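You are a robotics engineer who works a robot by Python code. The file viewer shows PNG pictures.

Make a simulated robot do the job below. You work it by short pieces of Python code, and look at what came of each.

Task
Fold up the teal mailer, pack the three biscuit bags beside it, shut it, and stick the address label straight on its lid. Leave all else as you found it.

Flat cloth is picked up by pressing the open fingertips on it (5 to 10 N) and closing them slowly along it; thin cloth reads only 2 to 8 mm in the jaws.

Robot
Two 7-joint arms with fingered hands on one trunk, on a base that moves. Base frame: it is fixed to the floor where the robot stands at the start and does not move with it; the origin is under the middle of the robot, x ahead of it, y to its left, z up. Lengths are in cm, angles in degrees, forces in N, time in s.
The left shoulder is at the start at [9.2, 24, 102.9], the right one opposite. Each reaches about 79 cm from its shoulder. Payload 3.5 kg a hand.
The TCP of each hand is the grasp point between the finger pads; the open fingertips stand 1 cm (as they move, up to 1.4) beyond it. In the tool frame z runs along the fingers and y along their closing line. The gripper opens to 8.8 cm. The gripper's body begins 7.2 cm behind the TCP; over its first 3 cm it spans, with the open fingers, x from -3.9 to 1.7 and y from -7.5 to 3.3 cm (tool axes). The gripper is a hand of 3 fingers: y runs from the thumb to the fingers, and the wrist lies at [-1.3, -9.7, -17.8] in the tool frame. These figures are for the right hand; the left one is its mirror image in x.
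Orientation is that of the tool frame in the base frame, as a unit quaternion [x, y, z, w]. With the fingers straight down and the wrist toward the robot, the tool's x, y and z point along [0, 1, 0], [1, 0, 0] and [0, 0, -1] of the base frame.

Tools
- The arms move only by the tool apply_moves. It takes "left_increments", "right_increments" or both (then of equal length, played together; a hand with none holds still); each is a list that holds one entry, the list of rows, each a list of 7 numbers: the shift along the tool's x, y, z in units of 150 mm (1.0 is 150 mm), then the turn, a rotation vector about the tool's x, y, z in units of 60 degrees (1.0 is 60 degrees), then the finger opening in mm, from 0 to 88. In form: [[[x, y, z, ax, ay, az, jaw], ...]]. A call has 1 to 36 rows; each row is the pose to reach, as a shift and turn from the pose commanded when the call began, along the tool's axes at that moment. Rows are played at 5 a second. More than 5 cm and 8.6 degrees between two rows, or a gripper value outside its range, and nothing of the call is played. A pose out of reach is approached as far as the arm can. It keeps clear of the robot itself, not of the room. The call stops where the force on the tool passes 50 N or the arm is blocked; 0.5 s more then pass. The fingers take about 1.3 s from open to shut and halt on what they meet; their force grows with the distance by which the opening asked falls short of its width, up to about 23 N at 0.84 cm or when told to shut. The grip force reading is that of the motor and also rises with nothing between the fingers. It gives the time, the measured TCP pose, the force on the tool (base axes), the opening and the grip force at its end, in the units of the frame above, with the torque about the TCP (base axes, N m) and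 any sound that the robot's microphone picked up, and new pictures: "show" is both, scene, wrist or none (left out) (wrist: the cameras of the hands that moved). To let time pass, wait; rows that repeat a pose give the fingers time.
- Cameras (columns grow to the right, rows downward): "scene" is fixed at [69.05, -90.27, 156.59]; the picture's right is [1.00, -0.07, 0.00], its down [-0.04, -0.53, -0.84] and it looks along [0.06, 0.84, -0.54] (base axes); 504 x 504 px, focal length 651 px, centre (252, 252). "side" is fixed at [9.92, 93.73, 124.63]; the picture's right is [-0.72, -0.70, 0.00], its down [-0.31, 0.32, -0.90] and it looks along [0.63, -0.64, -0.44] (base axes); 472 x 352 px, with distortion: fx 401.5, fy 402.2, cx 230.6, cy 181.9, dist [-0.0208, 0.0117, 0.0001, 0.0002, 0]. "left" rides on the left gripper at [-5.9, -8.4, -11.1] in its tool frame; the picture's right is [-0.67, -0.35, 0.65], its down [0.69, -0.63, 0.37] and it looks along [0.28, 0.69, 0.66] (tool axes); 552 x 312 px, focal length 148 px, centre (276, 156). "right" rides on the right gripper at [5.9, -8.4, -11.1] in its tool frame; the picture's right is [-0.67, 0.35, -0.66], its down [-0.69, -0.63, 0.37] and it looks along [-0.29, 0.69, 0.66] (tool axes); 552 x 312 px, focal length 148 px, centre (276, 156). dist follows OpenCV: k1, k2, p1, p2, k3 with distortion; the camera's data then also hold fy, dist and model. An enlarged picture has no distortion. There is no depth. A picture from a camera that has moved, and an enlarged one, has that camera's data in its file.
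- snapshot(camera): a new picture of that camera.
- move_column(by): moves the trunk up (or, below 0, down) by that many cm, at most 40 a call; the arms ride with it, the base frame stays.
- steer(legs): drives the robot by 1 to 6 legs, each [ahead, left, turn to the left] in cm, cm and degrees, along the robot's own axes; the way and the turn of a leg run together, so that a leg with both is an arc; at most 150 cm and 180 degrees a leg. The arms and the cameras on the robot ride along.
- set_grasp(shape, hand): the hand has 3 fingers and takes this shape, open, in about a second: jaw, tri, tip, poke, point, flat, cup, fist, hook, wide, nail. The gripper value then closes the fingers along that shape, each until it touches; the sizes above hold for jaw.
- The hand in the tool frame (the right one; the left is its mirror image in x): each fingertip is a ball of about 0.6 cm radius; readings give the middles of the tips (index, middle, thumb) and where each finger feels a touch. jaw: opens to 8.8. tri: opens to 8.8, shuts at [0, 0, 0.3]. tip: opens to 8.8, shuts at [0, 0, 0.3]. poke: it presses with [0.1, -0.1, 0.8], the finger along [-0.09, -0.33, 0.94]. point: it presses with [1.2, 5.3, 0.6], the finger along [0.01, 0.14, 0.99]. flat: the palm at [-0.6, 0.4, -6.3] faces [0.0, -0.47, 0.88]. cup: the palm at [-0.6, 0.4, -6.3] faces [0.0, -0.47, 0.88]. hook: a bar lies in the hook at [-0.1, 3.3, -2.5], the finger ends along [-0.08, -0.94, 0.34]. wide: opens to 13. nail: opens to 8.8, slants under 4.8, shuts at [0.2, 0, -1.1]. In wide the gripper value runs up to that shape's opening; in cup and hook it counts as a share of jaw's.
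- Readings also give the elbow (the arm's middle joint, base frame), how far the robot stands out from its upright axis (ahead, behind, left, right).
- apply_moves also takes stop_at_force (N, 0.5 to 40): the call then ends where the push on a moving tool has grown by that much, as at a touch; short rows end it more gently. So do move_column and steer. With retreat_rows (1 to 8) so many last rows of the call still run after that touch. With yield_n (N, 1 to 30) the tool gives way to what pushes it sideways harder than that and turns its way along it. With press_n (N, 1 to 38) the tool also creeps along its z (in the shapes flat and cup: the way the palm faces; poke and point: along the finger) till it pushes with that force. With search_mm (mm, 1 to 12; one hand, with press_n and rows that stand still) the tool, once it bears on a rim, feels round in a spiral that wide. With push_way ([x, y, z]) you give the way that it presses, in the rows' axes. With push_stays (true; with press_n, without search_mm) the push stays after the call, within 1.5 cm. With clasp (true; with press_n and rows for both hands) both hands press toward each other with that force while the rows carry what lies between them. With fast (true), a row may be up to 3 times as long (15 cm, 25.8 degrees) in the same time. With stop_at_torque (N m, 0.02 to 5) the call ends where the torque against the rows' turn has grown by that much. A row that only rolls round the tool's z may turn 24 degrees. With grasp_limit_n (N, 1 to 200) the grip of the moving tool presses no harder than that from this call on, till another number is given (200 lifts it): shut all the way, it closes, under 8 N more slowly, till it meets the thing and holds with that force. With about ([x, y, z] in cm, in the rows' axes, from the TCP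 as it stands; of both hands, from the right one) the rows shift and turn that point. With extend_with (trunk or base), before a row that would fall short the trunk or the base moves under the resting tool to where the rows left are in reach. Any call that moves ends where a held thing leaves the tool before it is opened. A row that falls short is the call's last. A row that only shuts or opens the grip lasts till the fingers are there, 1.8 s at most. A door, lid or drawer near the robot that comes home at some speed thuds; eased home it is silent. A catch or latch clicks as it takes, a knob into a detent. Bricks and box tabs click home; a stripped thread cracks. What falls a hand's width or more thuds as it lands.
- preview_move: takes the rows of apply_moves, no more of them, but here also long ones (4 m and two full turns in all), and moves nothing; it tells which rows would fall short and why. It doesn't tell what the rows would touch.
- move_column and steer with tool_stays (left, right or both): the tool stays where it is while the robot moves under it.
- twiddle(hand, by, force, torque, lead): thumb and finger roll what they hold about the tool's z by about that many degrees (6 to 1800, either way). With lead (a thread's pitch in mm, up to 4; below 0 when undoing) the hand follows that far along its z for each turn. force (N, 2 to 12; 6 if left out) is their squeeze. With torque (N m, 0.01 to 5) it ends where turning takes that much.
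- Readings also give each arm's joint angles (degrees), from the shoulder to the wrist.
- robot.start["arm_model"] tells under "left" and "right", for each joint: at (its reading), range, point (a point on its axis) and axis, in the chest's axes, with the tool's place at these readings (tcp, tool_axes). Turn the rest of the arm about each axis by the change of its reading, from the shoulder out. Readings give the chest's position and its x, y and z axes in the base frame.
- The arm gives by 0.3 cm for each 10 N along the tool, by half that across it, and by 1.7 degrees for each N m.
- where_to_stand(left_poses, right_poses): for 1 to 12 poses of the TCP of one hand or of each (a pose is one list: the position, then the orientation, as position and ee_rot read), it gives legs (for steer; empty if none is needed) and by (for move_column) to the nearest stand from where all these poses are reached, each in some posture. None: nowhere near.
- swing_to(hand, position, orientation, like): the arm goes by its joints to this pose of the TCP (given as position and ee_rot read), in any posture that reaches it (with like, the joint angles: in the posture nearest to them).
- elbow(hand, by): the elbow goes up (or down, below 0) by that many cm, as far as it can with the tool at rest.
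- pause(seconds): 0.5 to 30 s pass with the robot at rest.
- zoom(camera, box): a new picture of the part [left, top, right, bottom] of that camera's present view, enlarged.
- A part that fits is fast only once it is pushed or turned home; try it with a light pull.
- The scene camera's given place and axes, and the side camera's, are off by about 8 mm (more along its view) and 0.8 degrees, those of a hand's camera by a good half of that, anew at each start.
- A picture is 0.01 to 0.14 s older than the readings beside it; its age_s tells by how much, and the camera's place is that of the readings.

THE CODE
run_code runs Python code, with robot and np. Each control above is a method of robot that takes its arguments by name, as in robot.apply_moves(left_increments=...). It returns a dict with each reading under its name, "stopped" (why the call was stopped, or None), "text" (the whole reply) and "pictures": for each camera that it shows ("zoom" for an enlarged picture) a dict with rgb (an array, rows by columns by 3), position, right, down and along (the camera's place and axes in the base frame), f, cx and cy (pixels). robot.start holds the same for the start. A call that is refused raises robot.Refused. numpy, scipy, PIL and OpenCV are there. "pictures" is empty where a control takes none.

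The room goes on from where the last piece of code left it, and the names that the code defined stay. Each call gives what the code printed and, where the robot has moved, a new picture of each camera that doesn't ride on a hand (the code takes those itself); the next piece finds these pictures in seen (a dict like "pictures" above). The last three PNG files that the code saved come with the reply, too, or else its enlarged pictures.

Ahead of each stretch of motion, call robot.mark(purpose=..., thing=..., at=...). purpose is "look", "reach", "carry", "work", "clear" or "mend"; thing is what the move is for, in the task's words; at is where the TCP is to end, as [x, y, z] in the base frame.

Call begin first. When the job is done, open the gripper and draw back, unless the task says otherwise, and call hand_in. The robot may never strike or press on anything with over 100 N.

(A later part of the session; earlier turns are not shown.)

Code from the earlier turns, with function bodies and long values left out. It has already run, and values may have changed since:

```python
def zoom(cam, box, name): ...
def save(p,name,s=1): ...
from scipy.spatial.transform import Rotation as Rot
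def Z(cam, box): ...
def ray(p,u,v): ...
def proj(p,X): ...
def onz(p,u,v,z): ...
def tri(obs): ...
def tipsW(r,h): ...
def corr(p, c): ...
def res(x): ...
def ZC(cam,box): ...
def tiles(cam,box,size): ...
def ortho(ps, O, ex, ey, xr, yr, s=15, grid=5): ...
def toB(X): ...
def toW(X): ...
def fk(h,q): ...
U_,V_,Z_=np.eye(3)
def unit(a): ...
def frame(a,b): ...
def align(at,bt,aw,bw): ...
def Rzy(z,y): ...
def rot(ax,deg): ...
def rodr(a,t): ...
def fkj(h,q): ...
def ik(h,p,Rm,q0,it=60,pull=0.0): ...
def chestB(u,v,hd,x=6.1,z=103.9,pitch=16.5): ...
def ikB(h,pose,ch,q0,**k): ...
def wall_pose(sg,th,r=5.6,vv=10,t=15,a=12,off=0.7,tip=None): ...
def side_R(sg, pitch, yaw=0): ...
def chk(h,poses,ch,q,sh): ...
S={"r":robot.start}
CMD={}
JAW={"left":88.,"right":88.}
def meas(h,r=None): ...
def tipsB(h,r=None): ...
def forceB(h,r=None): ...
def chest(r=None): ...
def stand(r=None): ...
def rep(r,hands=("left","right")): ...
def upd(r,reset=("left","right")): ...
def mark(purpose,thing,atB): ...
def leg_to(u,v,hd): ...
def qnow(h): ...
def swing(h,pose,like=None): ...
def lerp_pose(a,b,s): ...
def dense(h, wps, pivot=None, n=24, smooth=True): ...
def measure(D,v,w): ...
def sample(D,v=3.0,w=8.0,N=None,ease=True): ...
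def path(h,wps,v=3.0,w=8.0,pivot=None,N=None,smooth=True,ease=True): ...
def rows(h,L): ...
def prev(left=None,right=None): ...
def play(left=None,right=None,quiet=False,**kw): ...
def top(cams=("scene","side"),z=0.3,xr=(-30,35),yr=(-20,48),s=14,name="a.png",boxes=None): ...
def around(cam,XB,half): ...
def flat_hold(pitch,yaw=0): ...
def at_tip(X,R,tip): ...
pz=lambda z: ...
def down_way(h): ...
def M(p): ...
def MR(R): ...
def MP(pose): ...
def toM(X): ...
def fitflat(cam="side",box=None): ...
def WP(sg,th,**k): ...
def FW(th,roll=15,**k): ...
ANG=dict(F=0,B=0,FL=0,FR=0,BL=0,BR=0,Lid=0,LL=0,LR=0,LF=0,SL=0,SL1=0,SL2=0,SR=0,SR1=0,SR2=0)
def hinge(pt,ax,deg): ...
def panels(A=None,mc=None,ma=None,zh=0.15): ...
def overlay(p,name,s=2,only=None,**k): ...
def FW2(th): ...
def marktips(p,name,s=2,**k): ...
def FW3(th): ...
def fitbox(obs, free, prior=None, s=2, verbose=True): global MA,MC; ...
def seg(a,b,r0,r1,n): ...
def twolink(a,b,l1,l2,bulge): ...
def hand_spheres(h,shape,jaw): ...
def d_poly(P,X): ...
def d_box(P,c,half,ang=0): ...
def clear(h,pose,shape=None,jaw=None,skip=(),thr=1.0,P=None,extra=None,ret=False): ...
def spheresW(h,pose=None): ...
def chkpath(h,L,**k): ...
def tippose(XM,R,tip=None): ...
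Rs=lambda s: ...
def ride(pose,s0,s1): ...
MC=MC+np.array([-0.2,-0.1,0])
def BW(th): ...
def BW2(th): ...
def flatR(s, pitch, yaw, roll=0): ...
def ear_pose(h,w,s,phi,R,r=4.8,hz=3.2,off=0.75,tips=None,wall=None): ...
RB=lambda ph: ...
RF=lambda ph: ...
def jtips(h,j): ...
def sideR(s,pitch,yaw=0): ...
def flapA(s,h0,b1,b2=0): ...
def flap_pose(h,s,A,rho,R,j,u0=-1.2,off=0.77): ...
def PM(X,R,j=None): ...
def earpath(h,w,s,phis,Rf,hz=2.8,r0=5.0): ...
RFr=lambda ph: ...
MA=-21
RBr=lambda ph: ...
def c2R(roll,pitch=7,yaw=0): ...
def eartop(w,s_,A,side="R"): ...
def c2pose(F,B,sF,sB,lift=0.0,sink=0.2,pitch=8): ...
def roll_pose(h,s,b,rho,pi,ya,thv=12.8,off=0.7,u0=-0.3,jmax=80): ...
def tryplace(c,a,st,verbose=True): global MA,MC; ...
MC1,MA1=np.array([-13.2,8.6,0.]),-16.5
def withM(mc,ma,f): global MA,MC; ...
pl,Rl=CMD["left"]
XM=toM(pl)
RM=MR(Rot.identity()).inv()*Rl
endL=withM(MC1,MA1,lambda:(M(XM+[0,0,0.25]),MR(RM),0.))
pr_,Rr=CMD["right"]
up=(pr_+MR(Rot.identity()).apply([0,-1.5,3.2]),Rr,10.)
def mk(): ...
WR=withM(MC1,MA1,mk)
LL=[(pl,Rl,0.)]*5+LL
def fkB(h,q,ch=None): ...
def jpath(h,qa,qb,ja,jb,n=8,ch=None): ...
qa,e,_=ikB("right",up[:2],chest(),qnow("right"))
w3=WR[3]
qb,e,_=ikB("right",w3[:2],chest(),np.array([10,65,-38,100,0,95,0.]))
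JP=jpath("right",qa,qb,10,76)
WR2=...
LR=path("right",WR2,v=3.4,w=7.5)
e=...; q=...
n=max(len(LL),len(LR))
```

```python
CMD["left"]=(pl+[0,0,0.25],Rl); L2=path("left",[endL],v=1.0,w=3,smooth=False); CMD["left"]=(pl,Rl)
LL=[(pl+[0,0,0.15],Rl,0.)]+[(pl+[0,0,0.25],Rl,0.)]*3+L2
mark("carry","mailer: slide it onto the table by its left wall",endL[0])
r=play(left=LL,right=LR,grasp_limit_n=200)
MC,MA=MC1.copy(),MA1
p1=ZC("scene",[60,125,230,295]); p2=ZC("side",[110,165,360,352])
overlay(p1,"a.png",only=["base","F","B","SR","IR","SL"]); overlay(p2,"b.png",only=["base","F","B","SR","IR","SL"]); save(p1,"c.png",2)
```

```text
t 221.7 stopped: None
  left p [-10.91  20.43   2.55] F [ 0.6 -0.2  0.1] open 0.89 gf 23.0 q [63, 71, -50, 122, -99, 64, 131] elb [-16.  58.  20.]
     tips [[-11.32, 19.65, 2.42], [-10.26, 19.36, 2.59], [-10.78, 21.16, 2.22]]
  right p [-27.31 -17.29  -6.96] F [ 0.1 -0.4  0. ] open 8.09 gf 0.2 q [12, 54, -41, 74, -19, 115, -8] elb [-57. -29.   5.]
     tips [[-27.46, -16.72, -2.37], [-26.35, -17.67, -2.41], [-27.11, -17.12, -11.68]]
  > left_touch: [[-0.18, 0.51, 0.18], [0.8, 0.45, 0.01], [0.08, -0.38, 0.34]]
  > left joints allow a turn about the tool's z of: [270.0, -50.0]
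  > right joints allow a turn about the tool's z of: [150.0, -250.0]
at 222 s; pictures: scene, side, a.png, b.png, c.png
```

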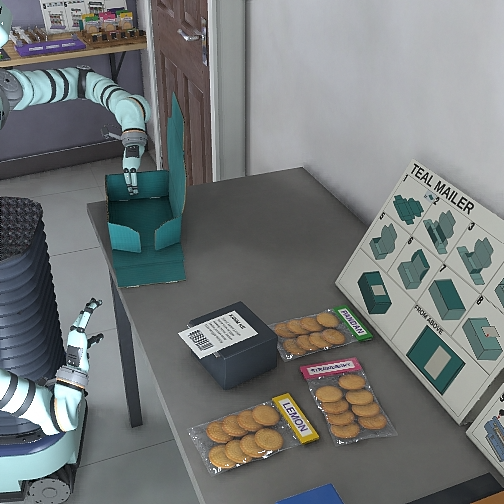

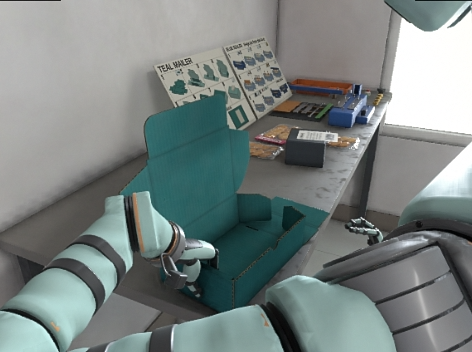

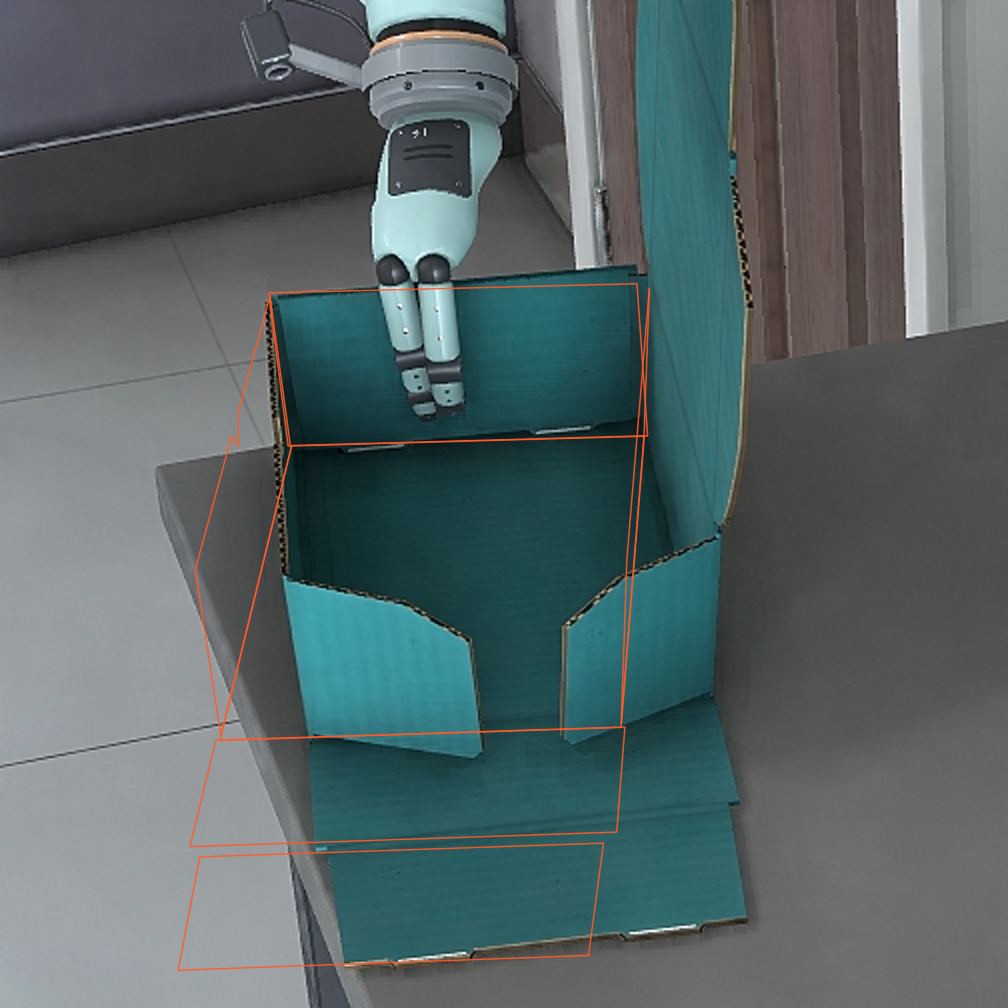

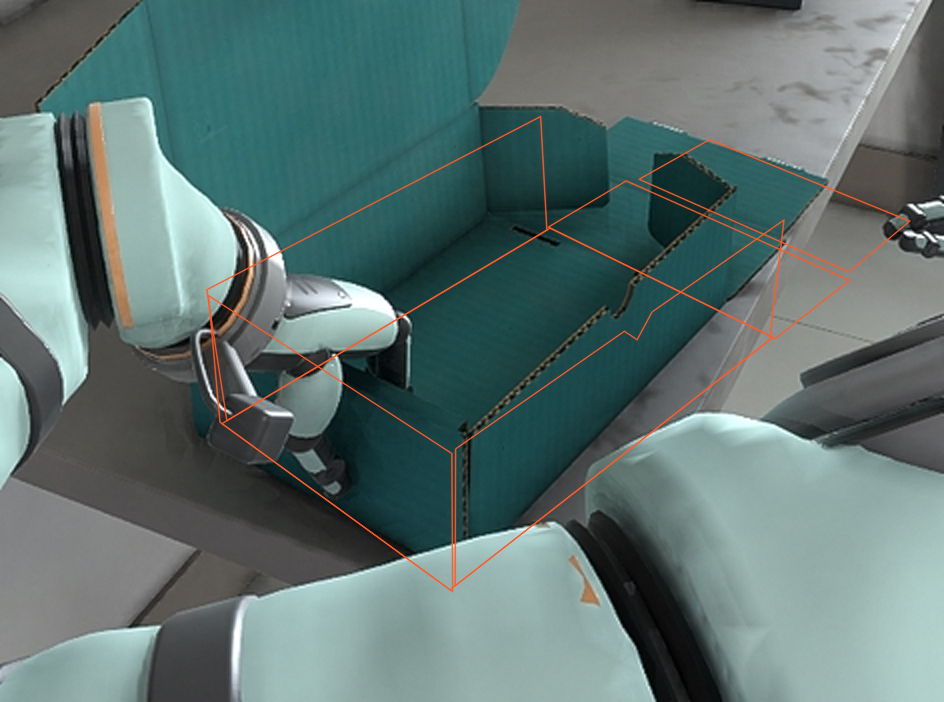

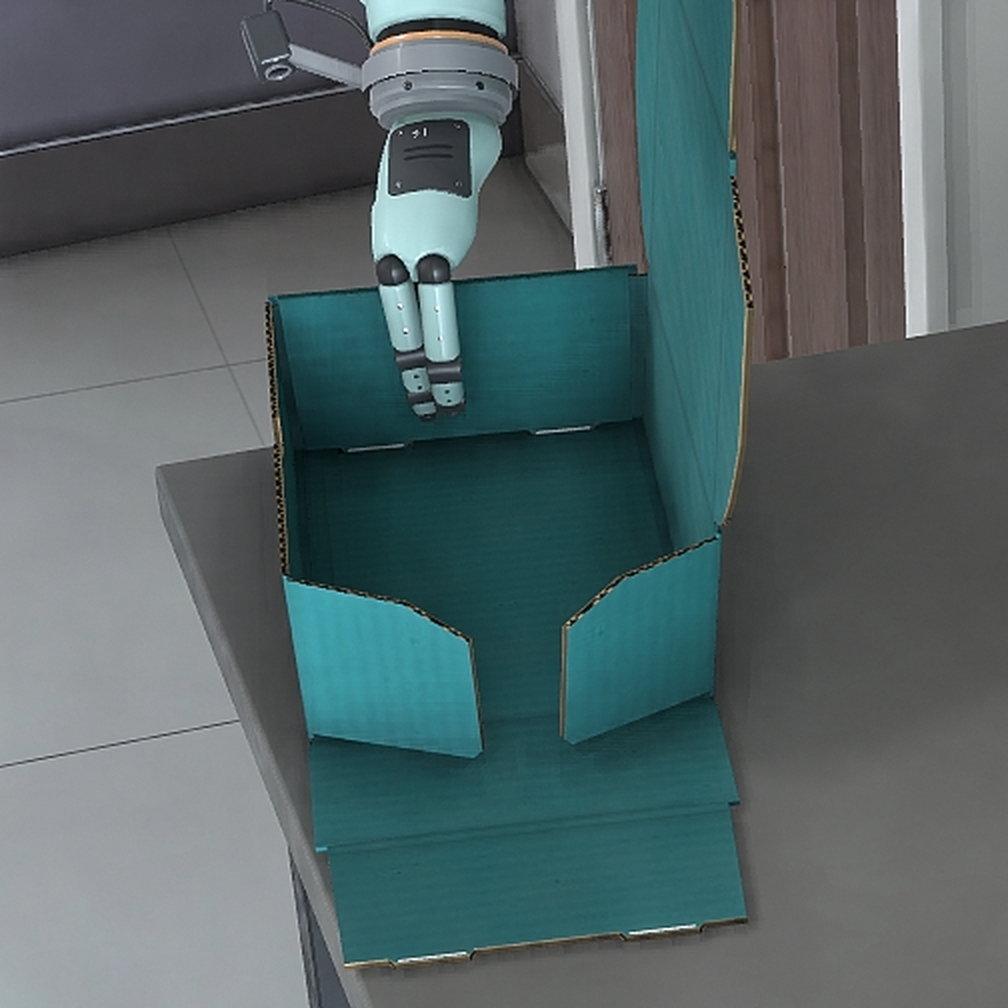

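```python
MC[2]=0.14
obs=[(p1,345,965,"IR",-7.1,-27.1),(p1,747,919,"IR",7.1,-27.1),(p1,739,800,"SR",7.75,-19.3),(p1,316,848,"SR",-7.75,-19.3),(p1,285,577,"F",-14.9,-11.7),(p1,268,302,"F",-14.9,11.7),(p1,720,537,"B",14.85,-11.7),(p1,647,274,"B",14.85,11.7),(p2,467,436,"F",-14.9,11.7),(p2,734,188,"F",-14.9,-11.7),(p2,481,105,"B",14.85,-11.7),(p2,826,180,"IR",-7.1,-27.1)]
fitbox(obs,["u","v","a","F","B"]); MC[2]=0
print(toM(meas("left")[0]),np.degrees((sideR(1,90,0).inv()*meas("left")[1]).as_rotvec()))
print([toM(t).round(2) for t in tipsB("left")])
p3=around("side",M([-1,12,6]),45); marktips(p3,"a.png",only=["SL","IL"])
p4=Z("left",[230,60,450,260]); save(p4,"b.png",2)
pl_=robot.snapshot(camera="left")["pictures"]["left"]; save(pl_,"c.png",2)
```

```text
{'u': np.float64(-11.35), 'v': np.float64(8.37), 'a': np.float64(-8.33), 'F': np.float64(88.15), 'B': np.float64(85.86)} res cm [0.12 0.12 0.06 0.03 0.15 0.05 0.25 0.14 0.15 0.03 0.12 0.14]
[-1.31026406 11.99004269  2.55      ] [-3.2110739  -0.12124787  5.66175348]
[array([-1.6 , 11.17,  2.42]), array([-0.51, 11.03,  2.59]), array([-1.3 , 12.73,  2.22])]
at 222 s; pictures: a.png, b.png, c.png
```

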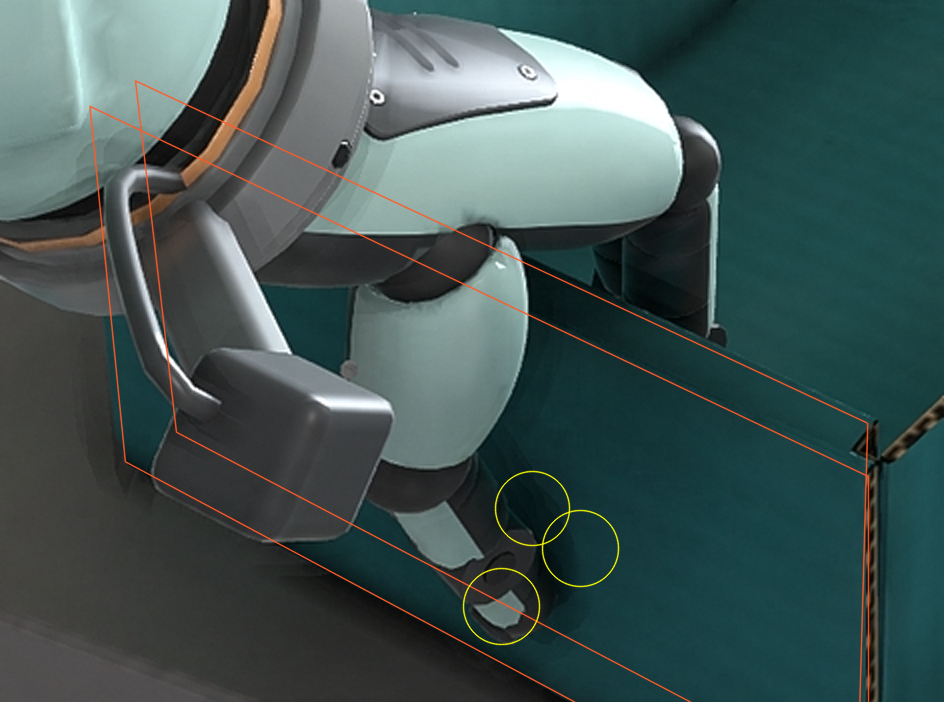

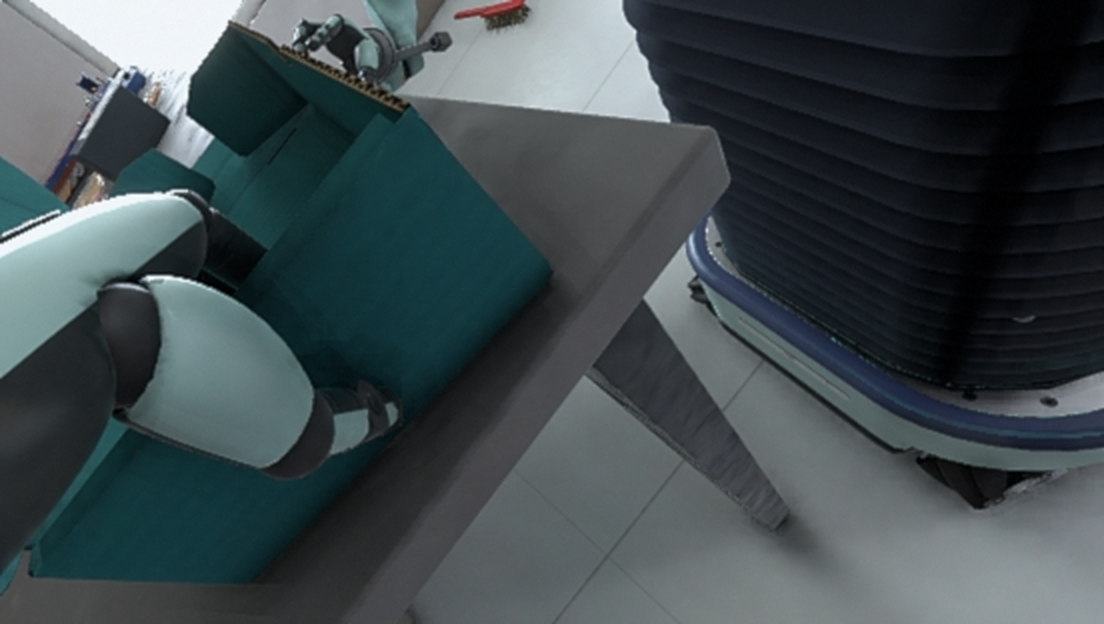

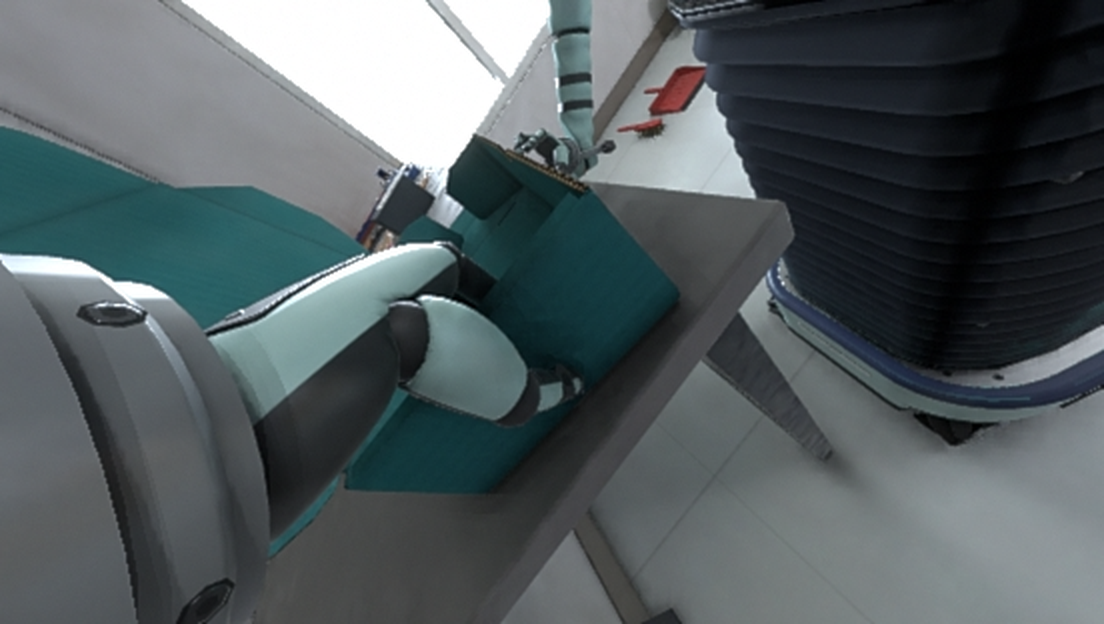

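```python
p,R=CMD["left"]
ax=R.apply(U_)
R2=R*rot(U_,-12); print(np.degrees((sideR(1,90,0).inv()*R2).as_rotvec()))
mark("work","mailer: press the left tabs into their slots",p-[0,0,0.8])
L=path("left",[(p-[0,0,0.25],R2,0.)],v=1,w=3,ease=False)
r=play(left=L,grasp_limit_n=12)
r=play(left=[CMD["left"]+(0.,)]*7,press_n=26,push_way=down_way("left"))
print(toM(meas("left")[0]))
p1=ZC("scene",[95,160,175,215]); save(p1,"a.png",2)
p3=around("side",M([-1,12,6]),45); save(p3,"b.png",2)
```

```text
[-15.31389934  -0.7348584    5.86213417]
t 223.0 stopped: None
  left p [-10.82  20.35   2.3 ] F [-0.7  1.4  5. ] open 1.07 gf 12.0 q [52, 72, -43, 120, -86, 56, 119] elb [-18.  60.  18.]
     tips [[-11.53, 19.45, 2.24], [-10.19, 19.13, 2.41], [-10.55, 21.05, 1.98]]
  > left_touch: [[-0.43, 0.63, 0.2], [1.02, 0.73, 0.18], [0.15, -0.37, 0.2]]
  > left joints allow a turn about the tool's z of: [250.0, -30.0]
t 224.7 stopped: None
  left p [-10.8   20.41   1.66] F [ 1.6  3.1 21.9] open 1.21 gf 13.0 q [52, 71, -43, 120, -86, 56, 118] elb [-18.  60.  18.]
     tips [[-11.51, 19.52, 1.6], [-10.13, 19.11, 1.59], [-10.54, 21.12, 1.52]]
  > left_mean force: [-0.08, 2.6, 17.13]
  > left_touch: [[-0.51, 0.58, 0.15], [1.0, 0.73, 0.16], [0.03, -0.28, 0.06]]
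  > right_mean force: [0.06, 0.1, -0.01]
  > left joints allow a turn about the tool's z of: [250.0, -30.0]
  > heard: click, click
[-1.19852143 11.99372846  1.66      ]
at 225 s; pictures: scene, side, a.png, b.png
```

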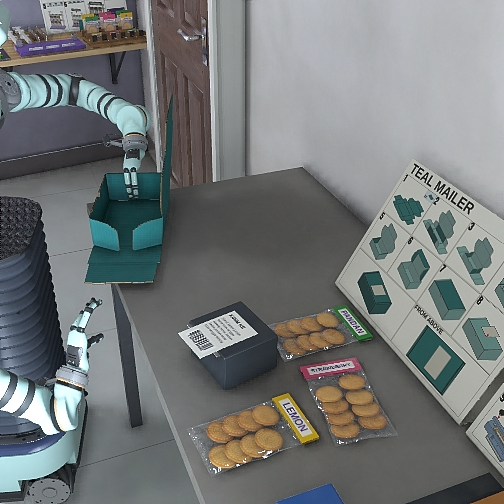

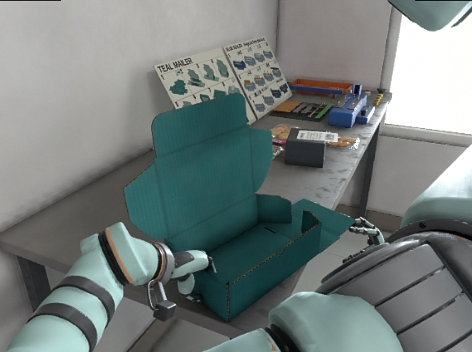

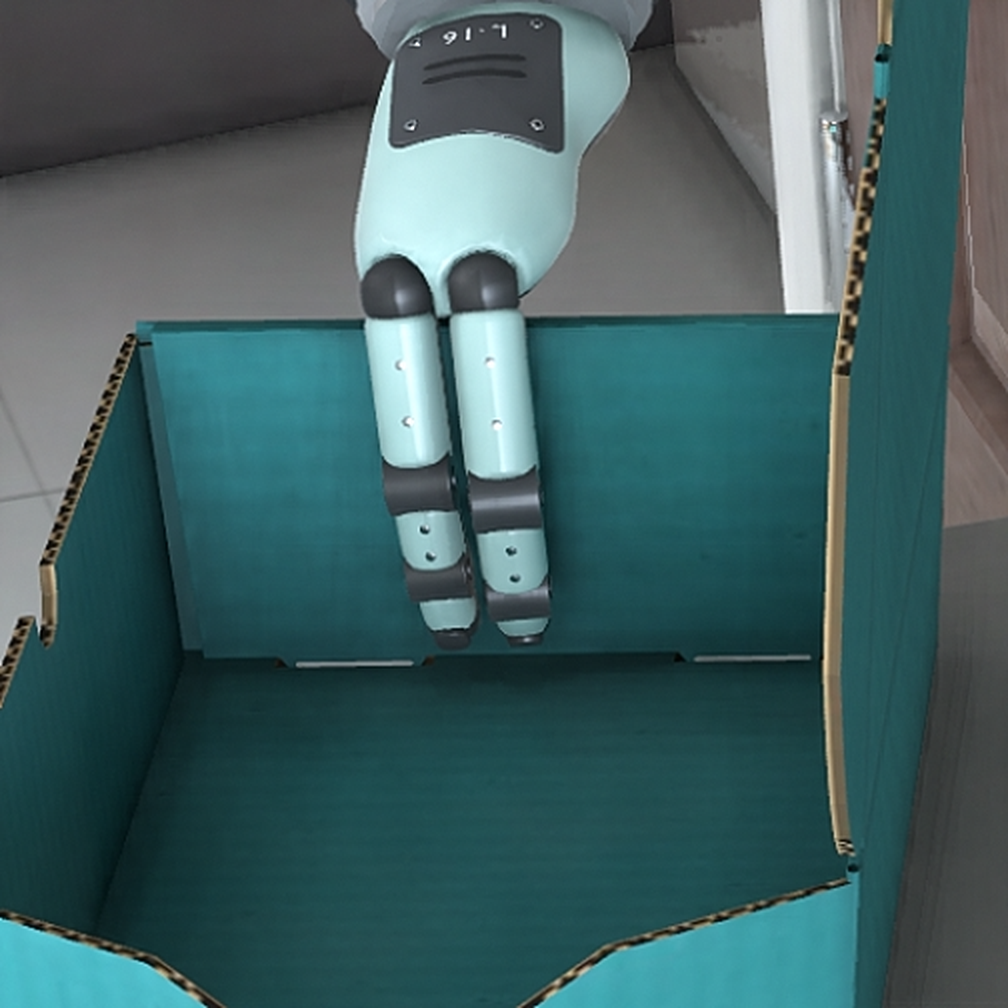

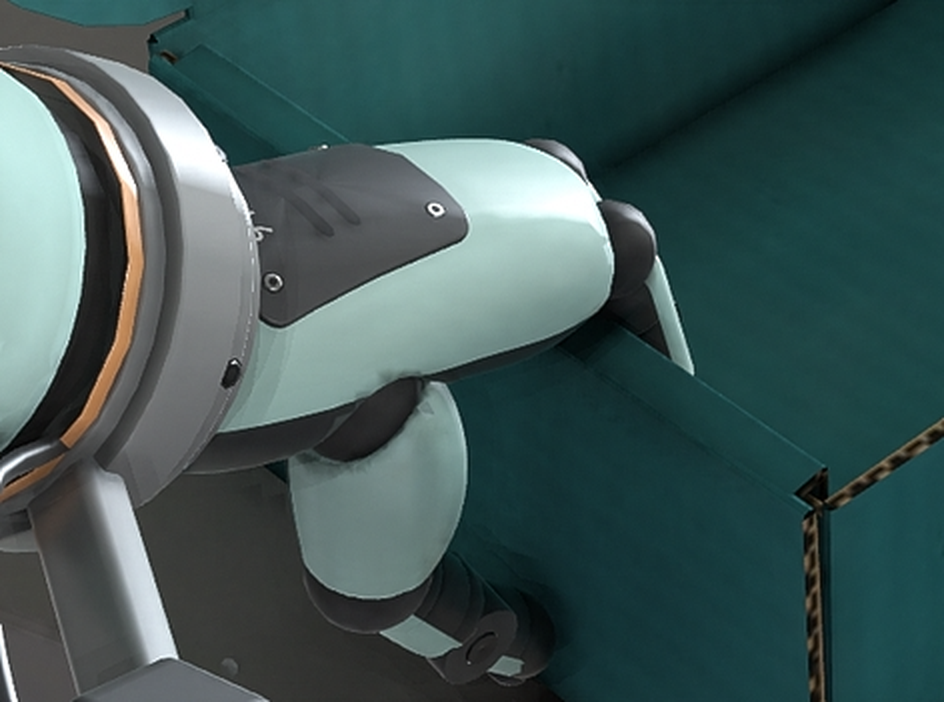

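```python
p0=ZC("scene",[102,186,162,216]); save(p0,"a.png",2)
p1=ZC("scene",[60,125,230,295]); p2=ZC("side",[110,165,360,352]); save(p1,"b.png",2); save(p2,"c.png",2)
```

```text
at 225 s; pictures: a.png, b.png, c.png
```

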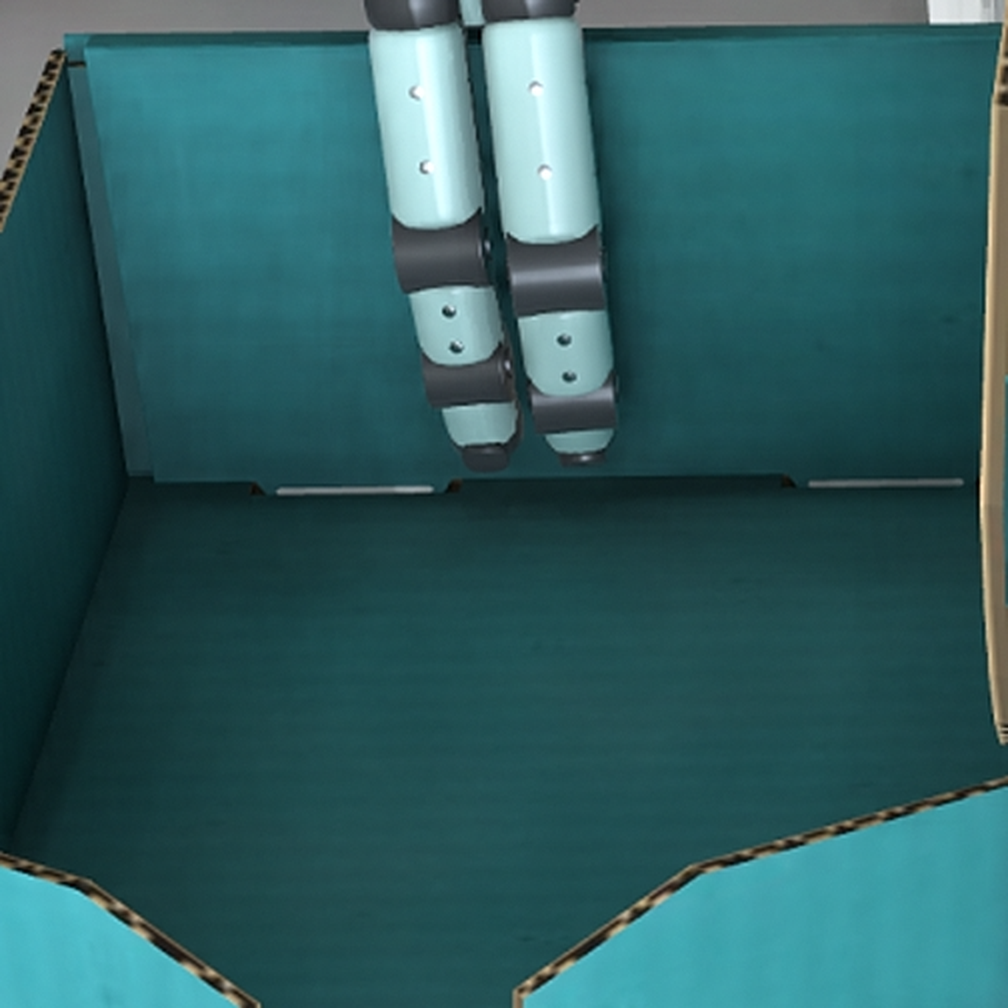

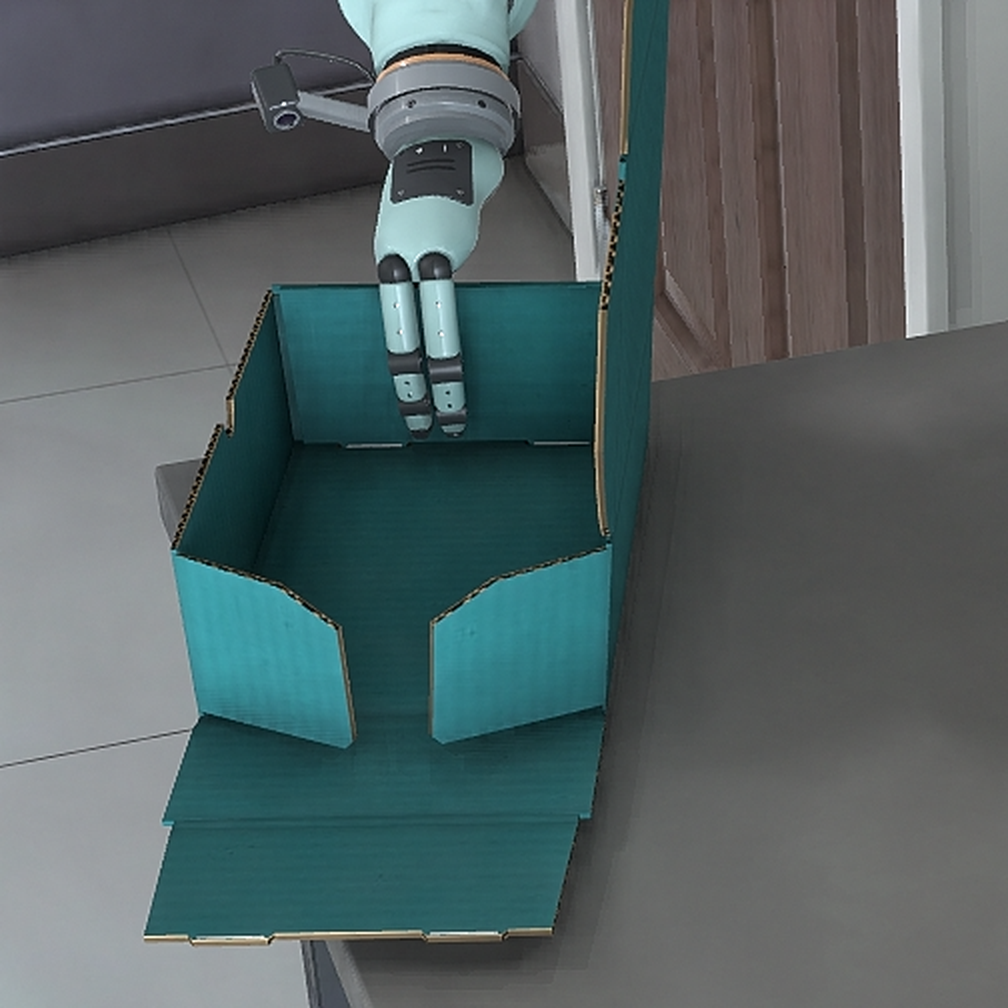

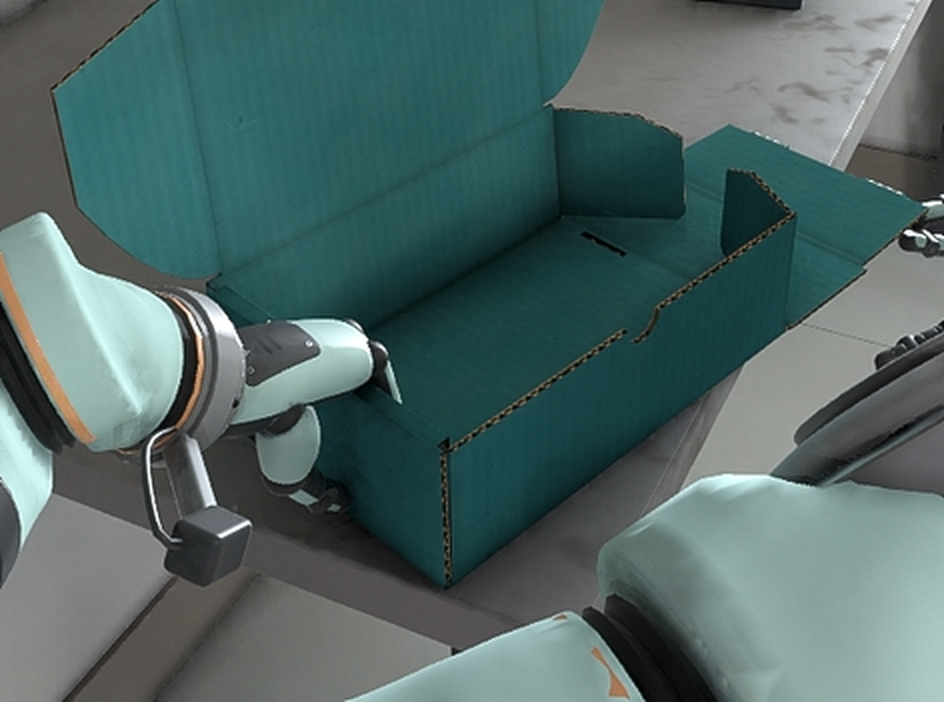

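```python
r=play(left=[CMD["left"]+(0.,)]*7,press_n=36,push_way=down_way("left"),grasp_limit_n=7)
print(toM(meas("left")[0]))
p0=ZC("scene",[102,186,162,216]); save(p0,"a.png",2)
p3=around("side",M([-4,12,6]),40); save(p3,"b.png",2)
p1=ZC("scene",[60,125,230,295]);save(p1,"c.png",2)
```

```text
t 226.2 stopped: None
  left p [-10.88  20.39   1.08] F [ 0.8  4.  36.8] open 1.24 gf 6.2 q [51, 70, -44, 119, -86, 55, 118] elb [-18.  59.  17.]
     tips [[-11.64, 19.5, 1.04], [-10.2, 19.08, 1.21], [-10.6, 20.99, 0.86]]
  > left_mean force: [0.02, 2.52, 30.5]
  > left_touch: [[-0.83, 1.88, -5.99], [0.99, 0.63, 0.12], [-0.04, -0.52, 0.39]]
  > right_mean force: [0.07, -0.01, 0.13]
  > left joints allow a turn about the tool's z of: [250.0, -30.0]
[-1.27508537 11.95451158  1.08      ]
at 226 s; pictures: scene, side, a.png, b.png, c.png
```

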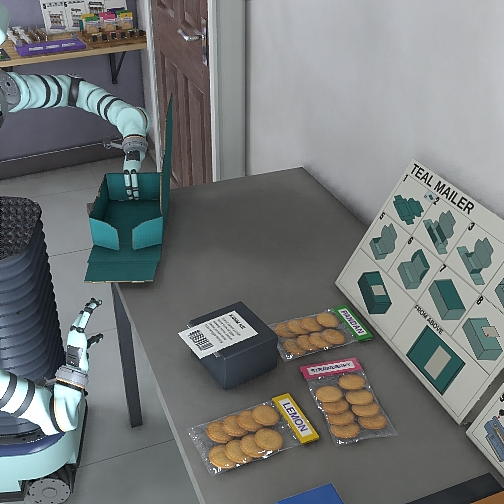

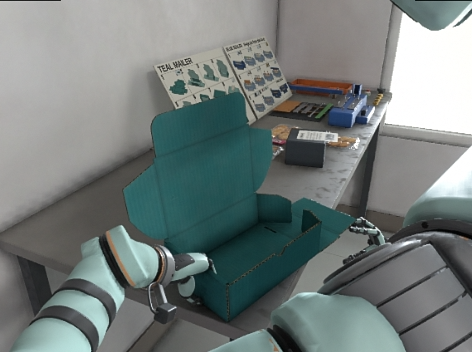

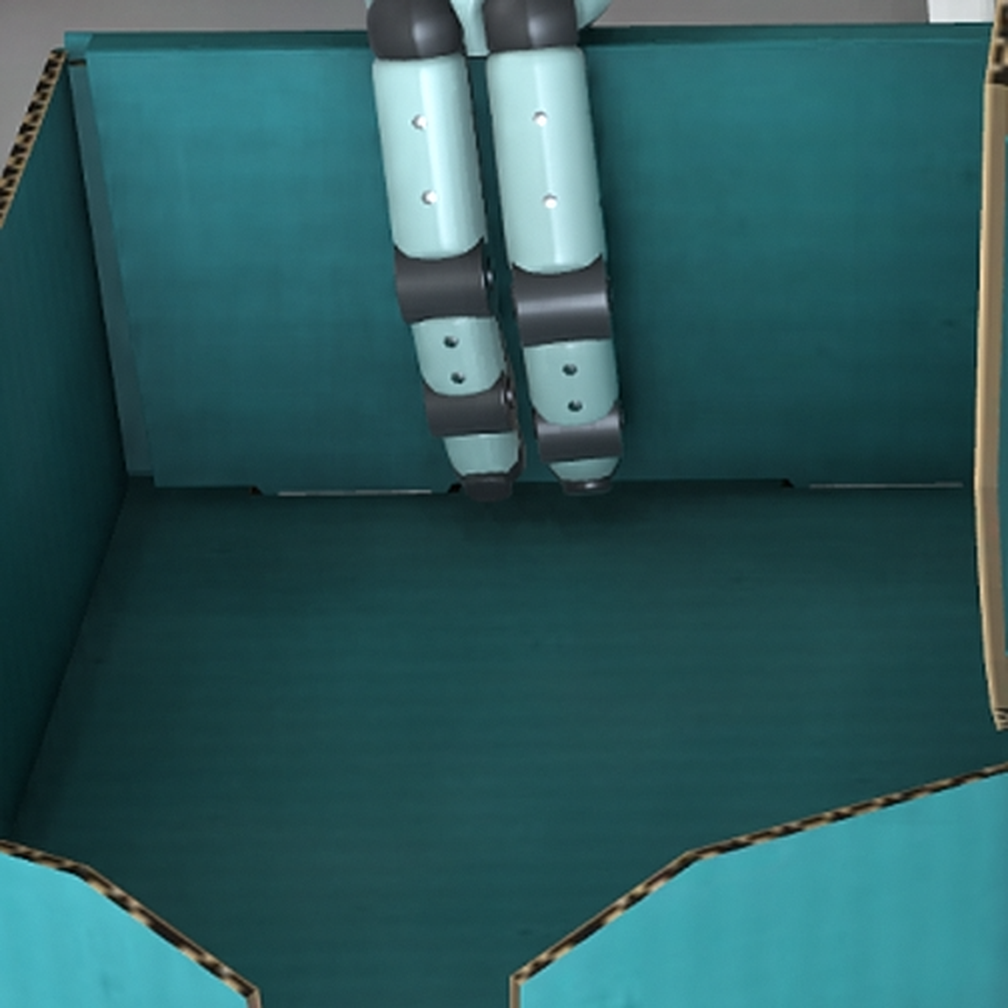

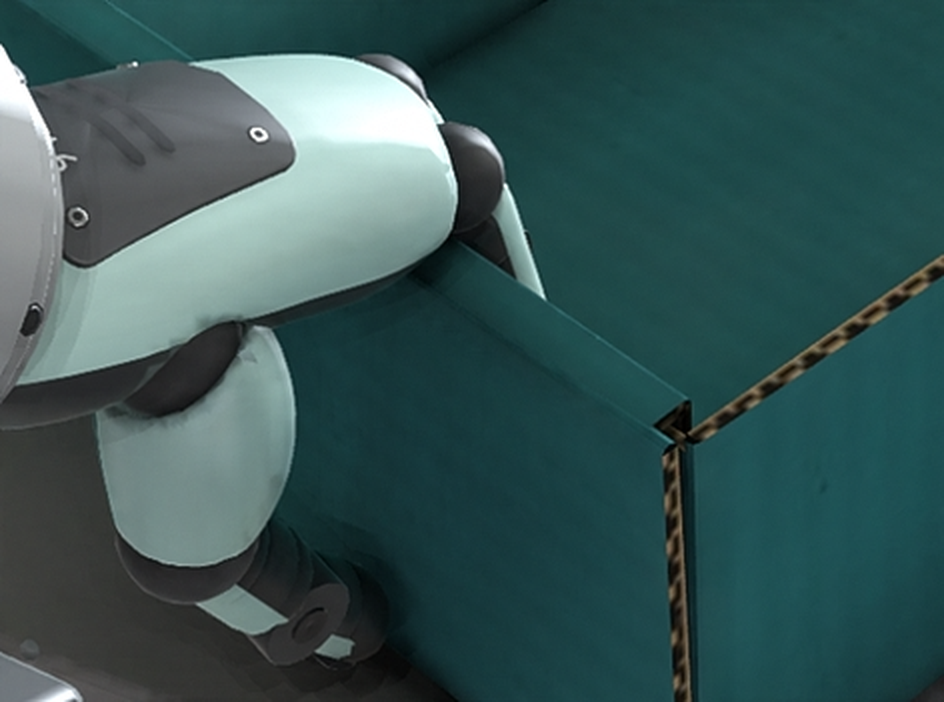

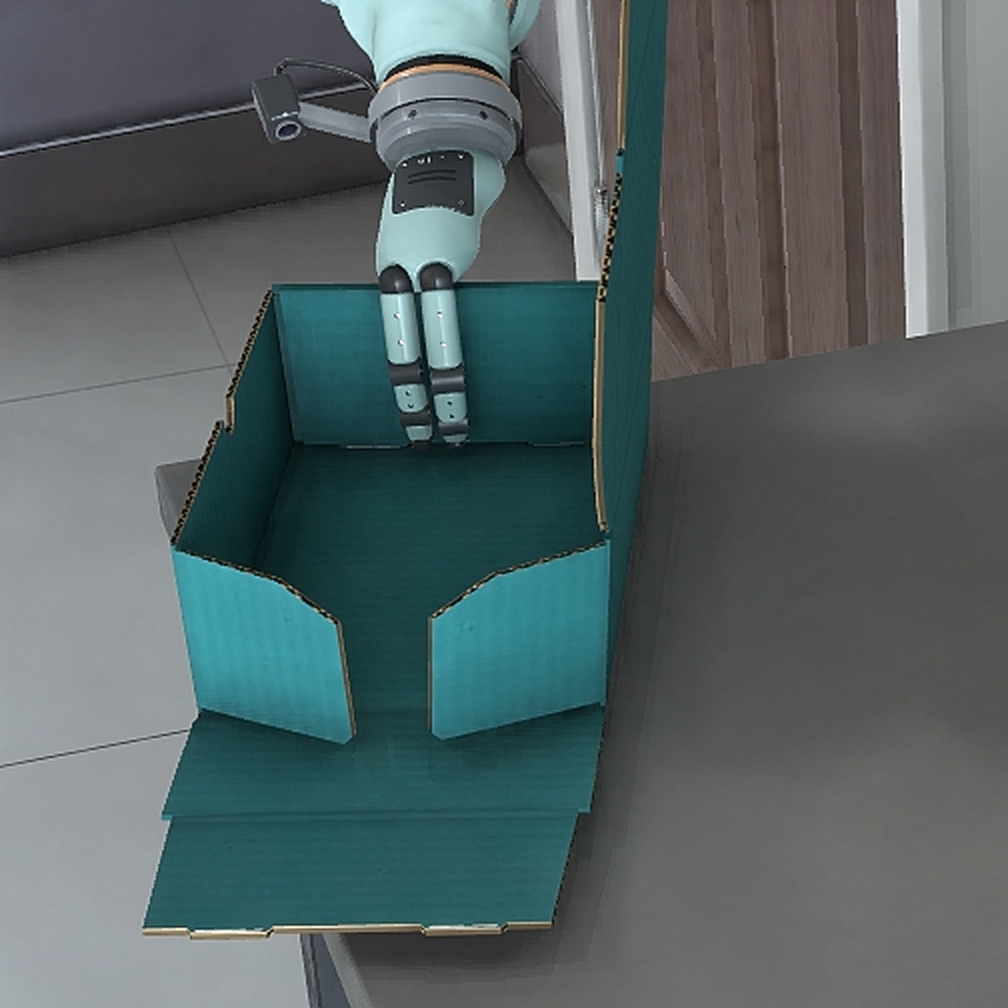

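```python
p2=ZC("side",[110,165,360,352])
MC[2]=0.6
obs=[(p1,173,545,"F",-14.9,-11.7),(p1,272,291,"F",-14.9,11.7),(p1,609,540,"B",14.85,-11.7),(p2,452,450,"F",-14.9,11.7),(p2,793,210,"F",-14.9,-11.7),(p2,553,105,"B",14.85,-11.7)]
fitbox(obs,["u","v","a","F","B"]); MC[2]=0
ANG.update(SL1=75,SL2=105)
upd(S["r"],("left",)); p,R=CMD["left"]; x=toM(p); print(x)
W=[(p+[0,0,0.8],R,12.),PM([x[0],x[1]-0.1,3.5],sideR(1,80,0),24.),PM([x[0],x[1]-0.2,8.6],sideR(1,85,0),24.),PM([-0.8,8.5,10.8],sideR(1,88,0),16.),PM([-0.3,3.5,7.5],sideR(1,88,0),6.),PM([0,2.2,1.9],sideR(1,88,0),4.)]
L=path("left",W,v=2.2,w=6); print(len(L)); chkpath("left",L,thr=0.8)
q=qnow("left")
for ps in L: q,e,J=ikB("left",ps[:2],chest(),q)
print(q.round(),e); prev(left=L)
```

```text
{'u': np.float64(-12.77), 'v': np.float64(8.51), 'a': np.float64(-18.0), 'F': np.float64(83.3), 'B': np.float64(90.5)} res cm [0.36 0.43 0.25 0.34 0.36 0.25]
[-1.8715934 11.8804759  1.08     ]
13
   row 0 {'base': ('thumbtip', 0.4), 'FL': ('index', -0.2), 'BL': ('middletip', 0.7), 'SL': ('index', -0.2), 'IL': ('index', -0.9), 'table': ('thumbtip', 0.4)}
   row 1 {'FL': ('indextip', 0.6), 'SL': ('thumbtip', 0.6), 'IL': ('index', 0.0)}
   row 2 {'IL': ('indextip', 0.6)}
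   row 3 {'SL': ('thumbtip', 0.8), 'IL': ('indextip', 0.6)}
   row 12 {'base': ('thumbtip', 0.7)}
[  74.   52.  -59.  112. -108.   67.  137.] 0.016808642919552898
every row is in reach
left fingertips at the last pose, as now bent (base frame): [[50.0, 50.4, 78.4], [51.5, 50.3, 78.4], [50.6, 52.1, 78.4]]
at 226 s; pictures: scene, side, 416_zoom.png
```

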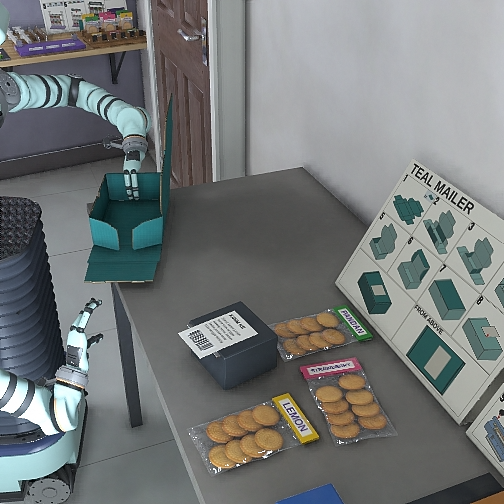

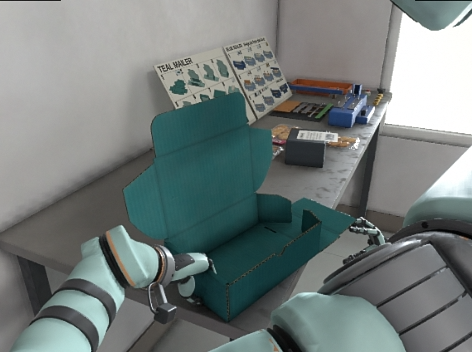

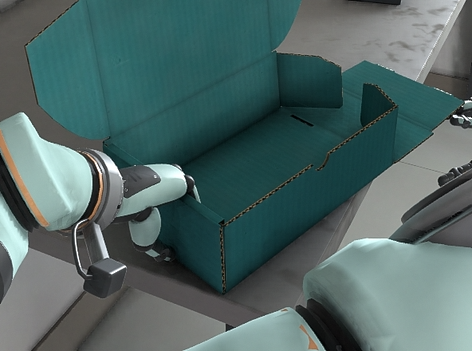

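```python
ANG.update(F=88,B=88)
pre=[(p+[0,0,0.3],R,13.),(p+[0,0,0.8],R*rot(U_,1.5),20.),(p+[0,0,1.5],R*rot(U_,3),28.)]
CMD["left"]=pre[-1][:2]; JAW["left"]=28.
W=[PM([x[0],x[1]-0.1,5],sideR(1,81,0),30.),PM([x[0],x[1]-0.2,9.0],sideR(1,85,0),30.),PM([-0.8,8.3,11.2],sideR(1,88,0),18.),PM([0,3.5,7.8],sideR(1,88,0),6.),PM([0.3,2.2,1.9],sideR(1,88,0),4.)]
L=pre+path("left",W,v=2.3,w=6); CMD["left"]=(p,R)
mark("reach","mailer: hold its base down",L[-1][0])
r=play(left=L,grasp_limit_n=200,quiet=True); print(r["stopped"], r.get("heard"))
r=play(left=[L[-1]]*5,press_n=15,push_way=down_way("left"),push_stays=True)
p1=ZC("scene",[60,125,230,295]); p2=ZC("side",[110,165,360,352]); save(p1,"b.png",2); save(p2,"c.png",2)
p0=ZC("scene",[102,186,162,216]); save(p0,"a.png",2)
```

```text
OFF left 0.9 0.5
None None
t 231.1 stopped: None
  left p [-11.9   10.27   1.15] F [ 1.4 -0.7 15.6] open 0.46 gf 2.7 q [74, 52, -59, 113, -110, 67, 139] elb [-11.  48.  18.]
     tips [[-12.51, 10.02, 0.95], [-11.23, 9.33, 0.99], [-11.86, 10.48, 1.11]]
  > left_mean force: [0.78, 0.37, 11.99]
  > left_still pressing with: 15
  > left_touch: [[-0.71, 0.43, 0.61], [0.57, 0.47, 0.87], [-0.34, -0.31, 0.62]]
  > right_mean force: [0.13, -0.32, -0.21]
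  > left joints allow a turn about the tool's z of: [360.0, -40.0]
at 231 s; pictures: scene, side, b.png, c.png, a.png
```

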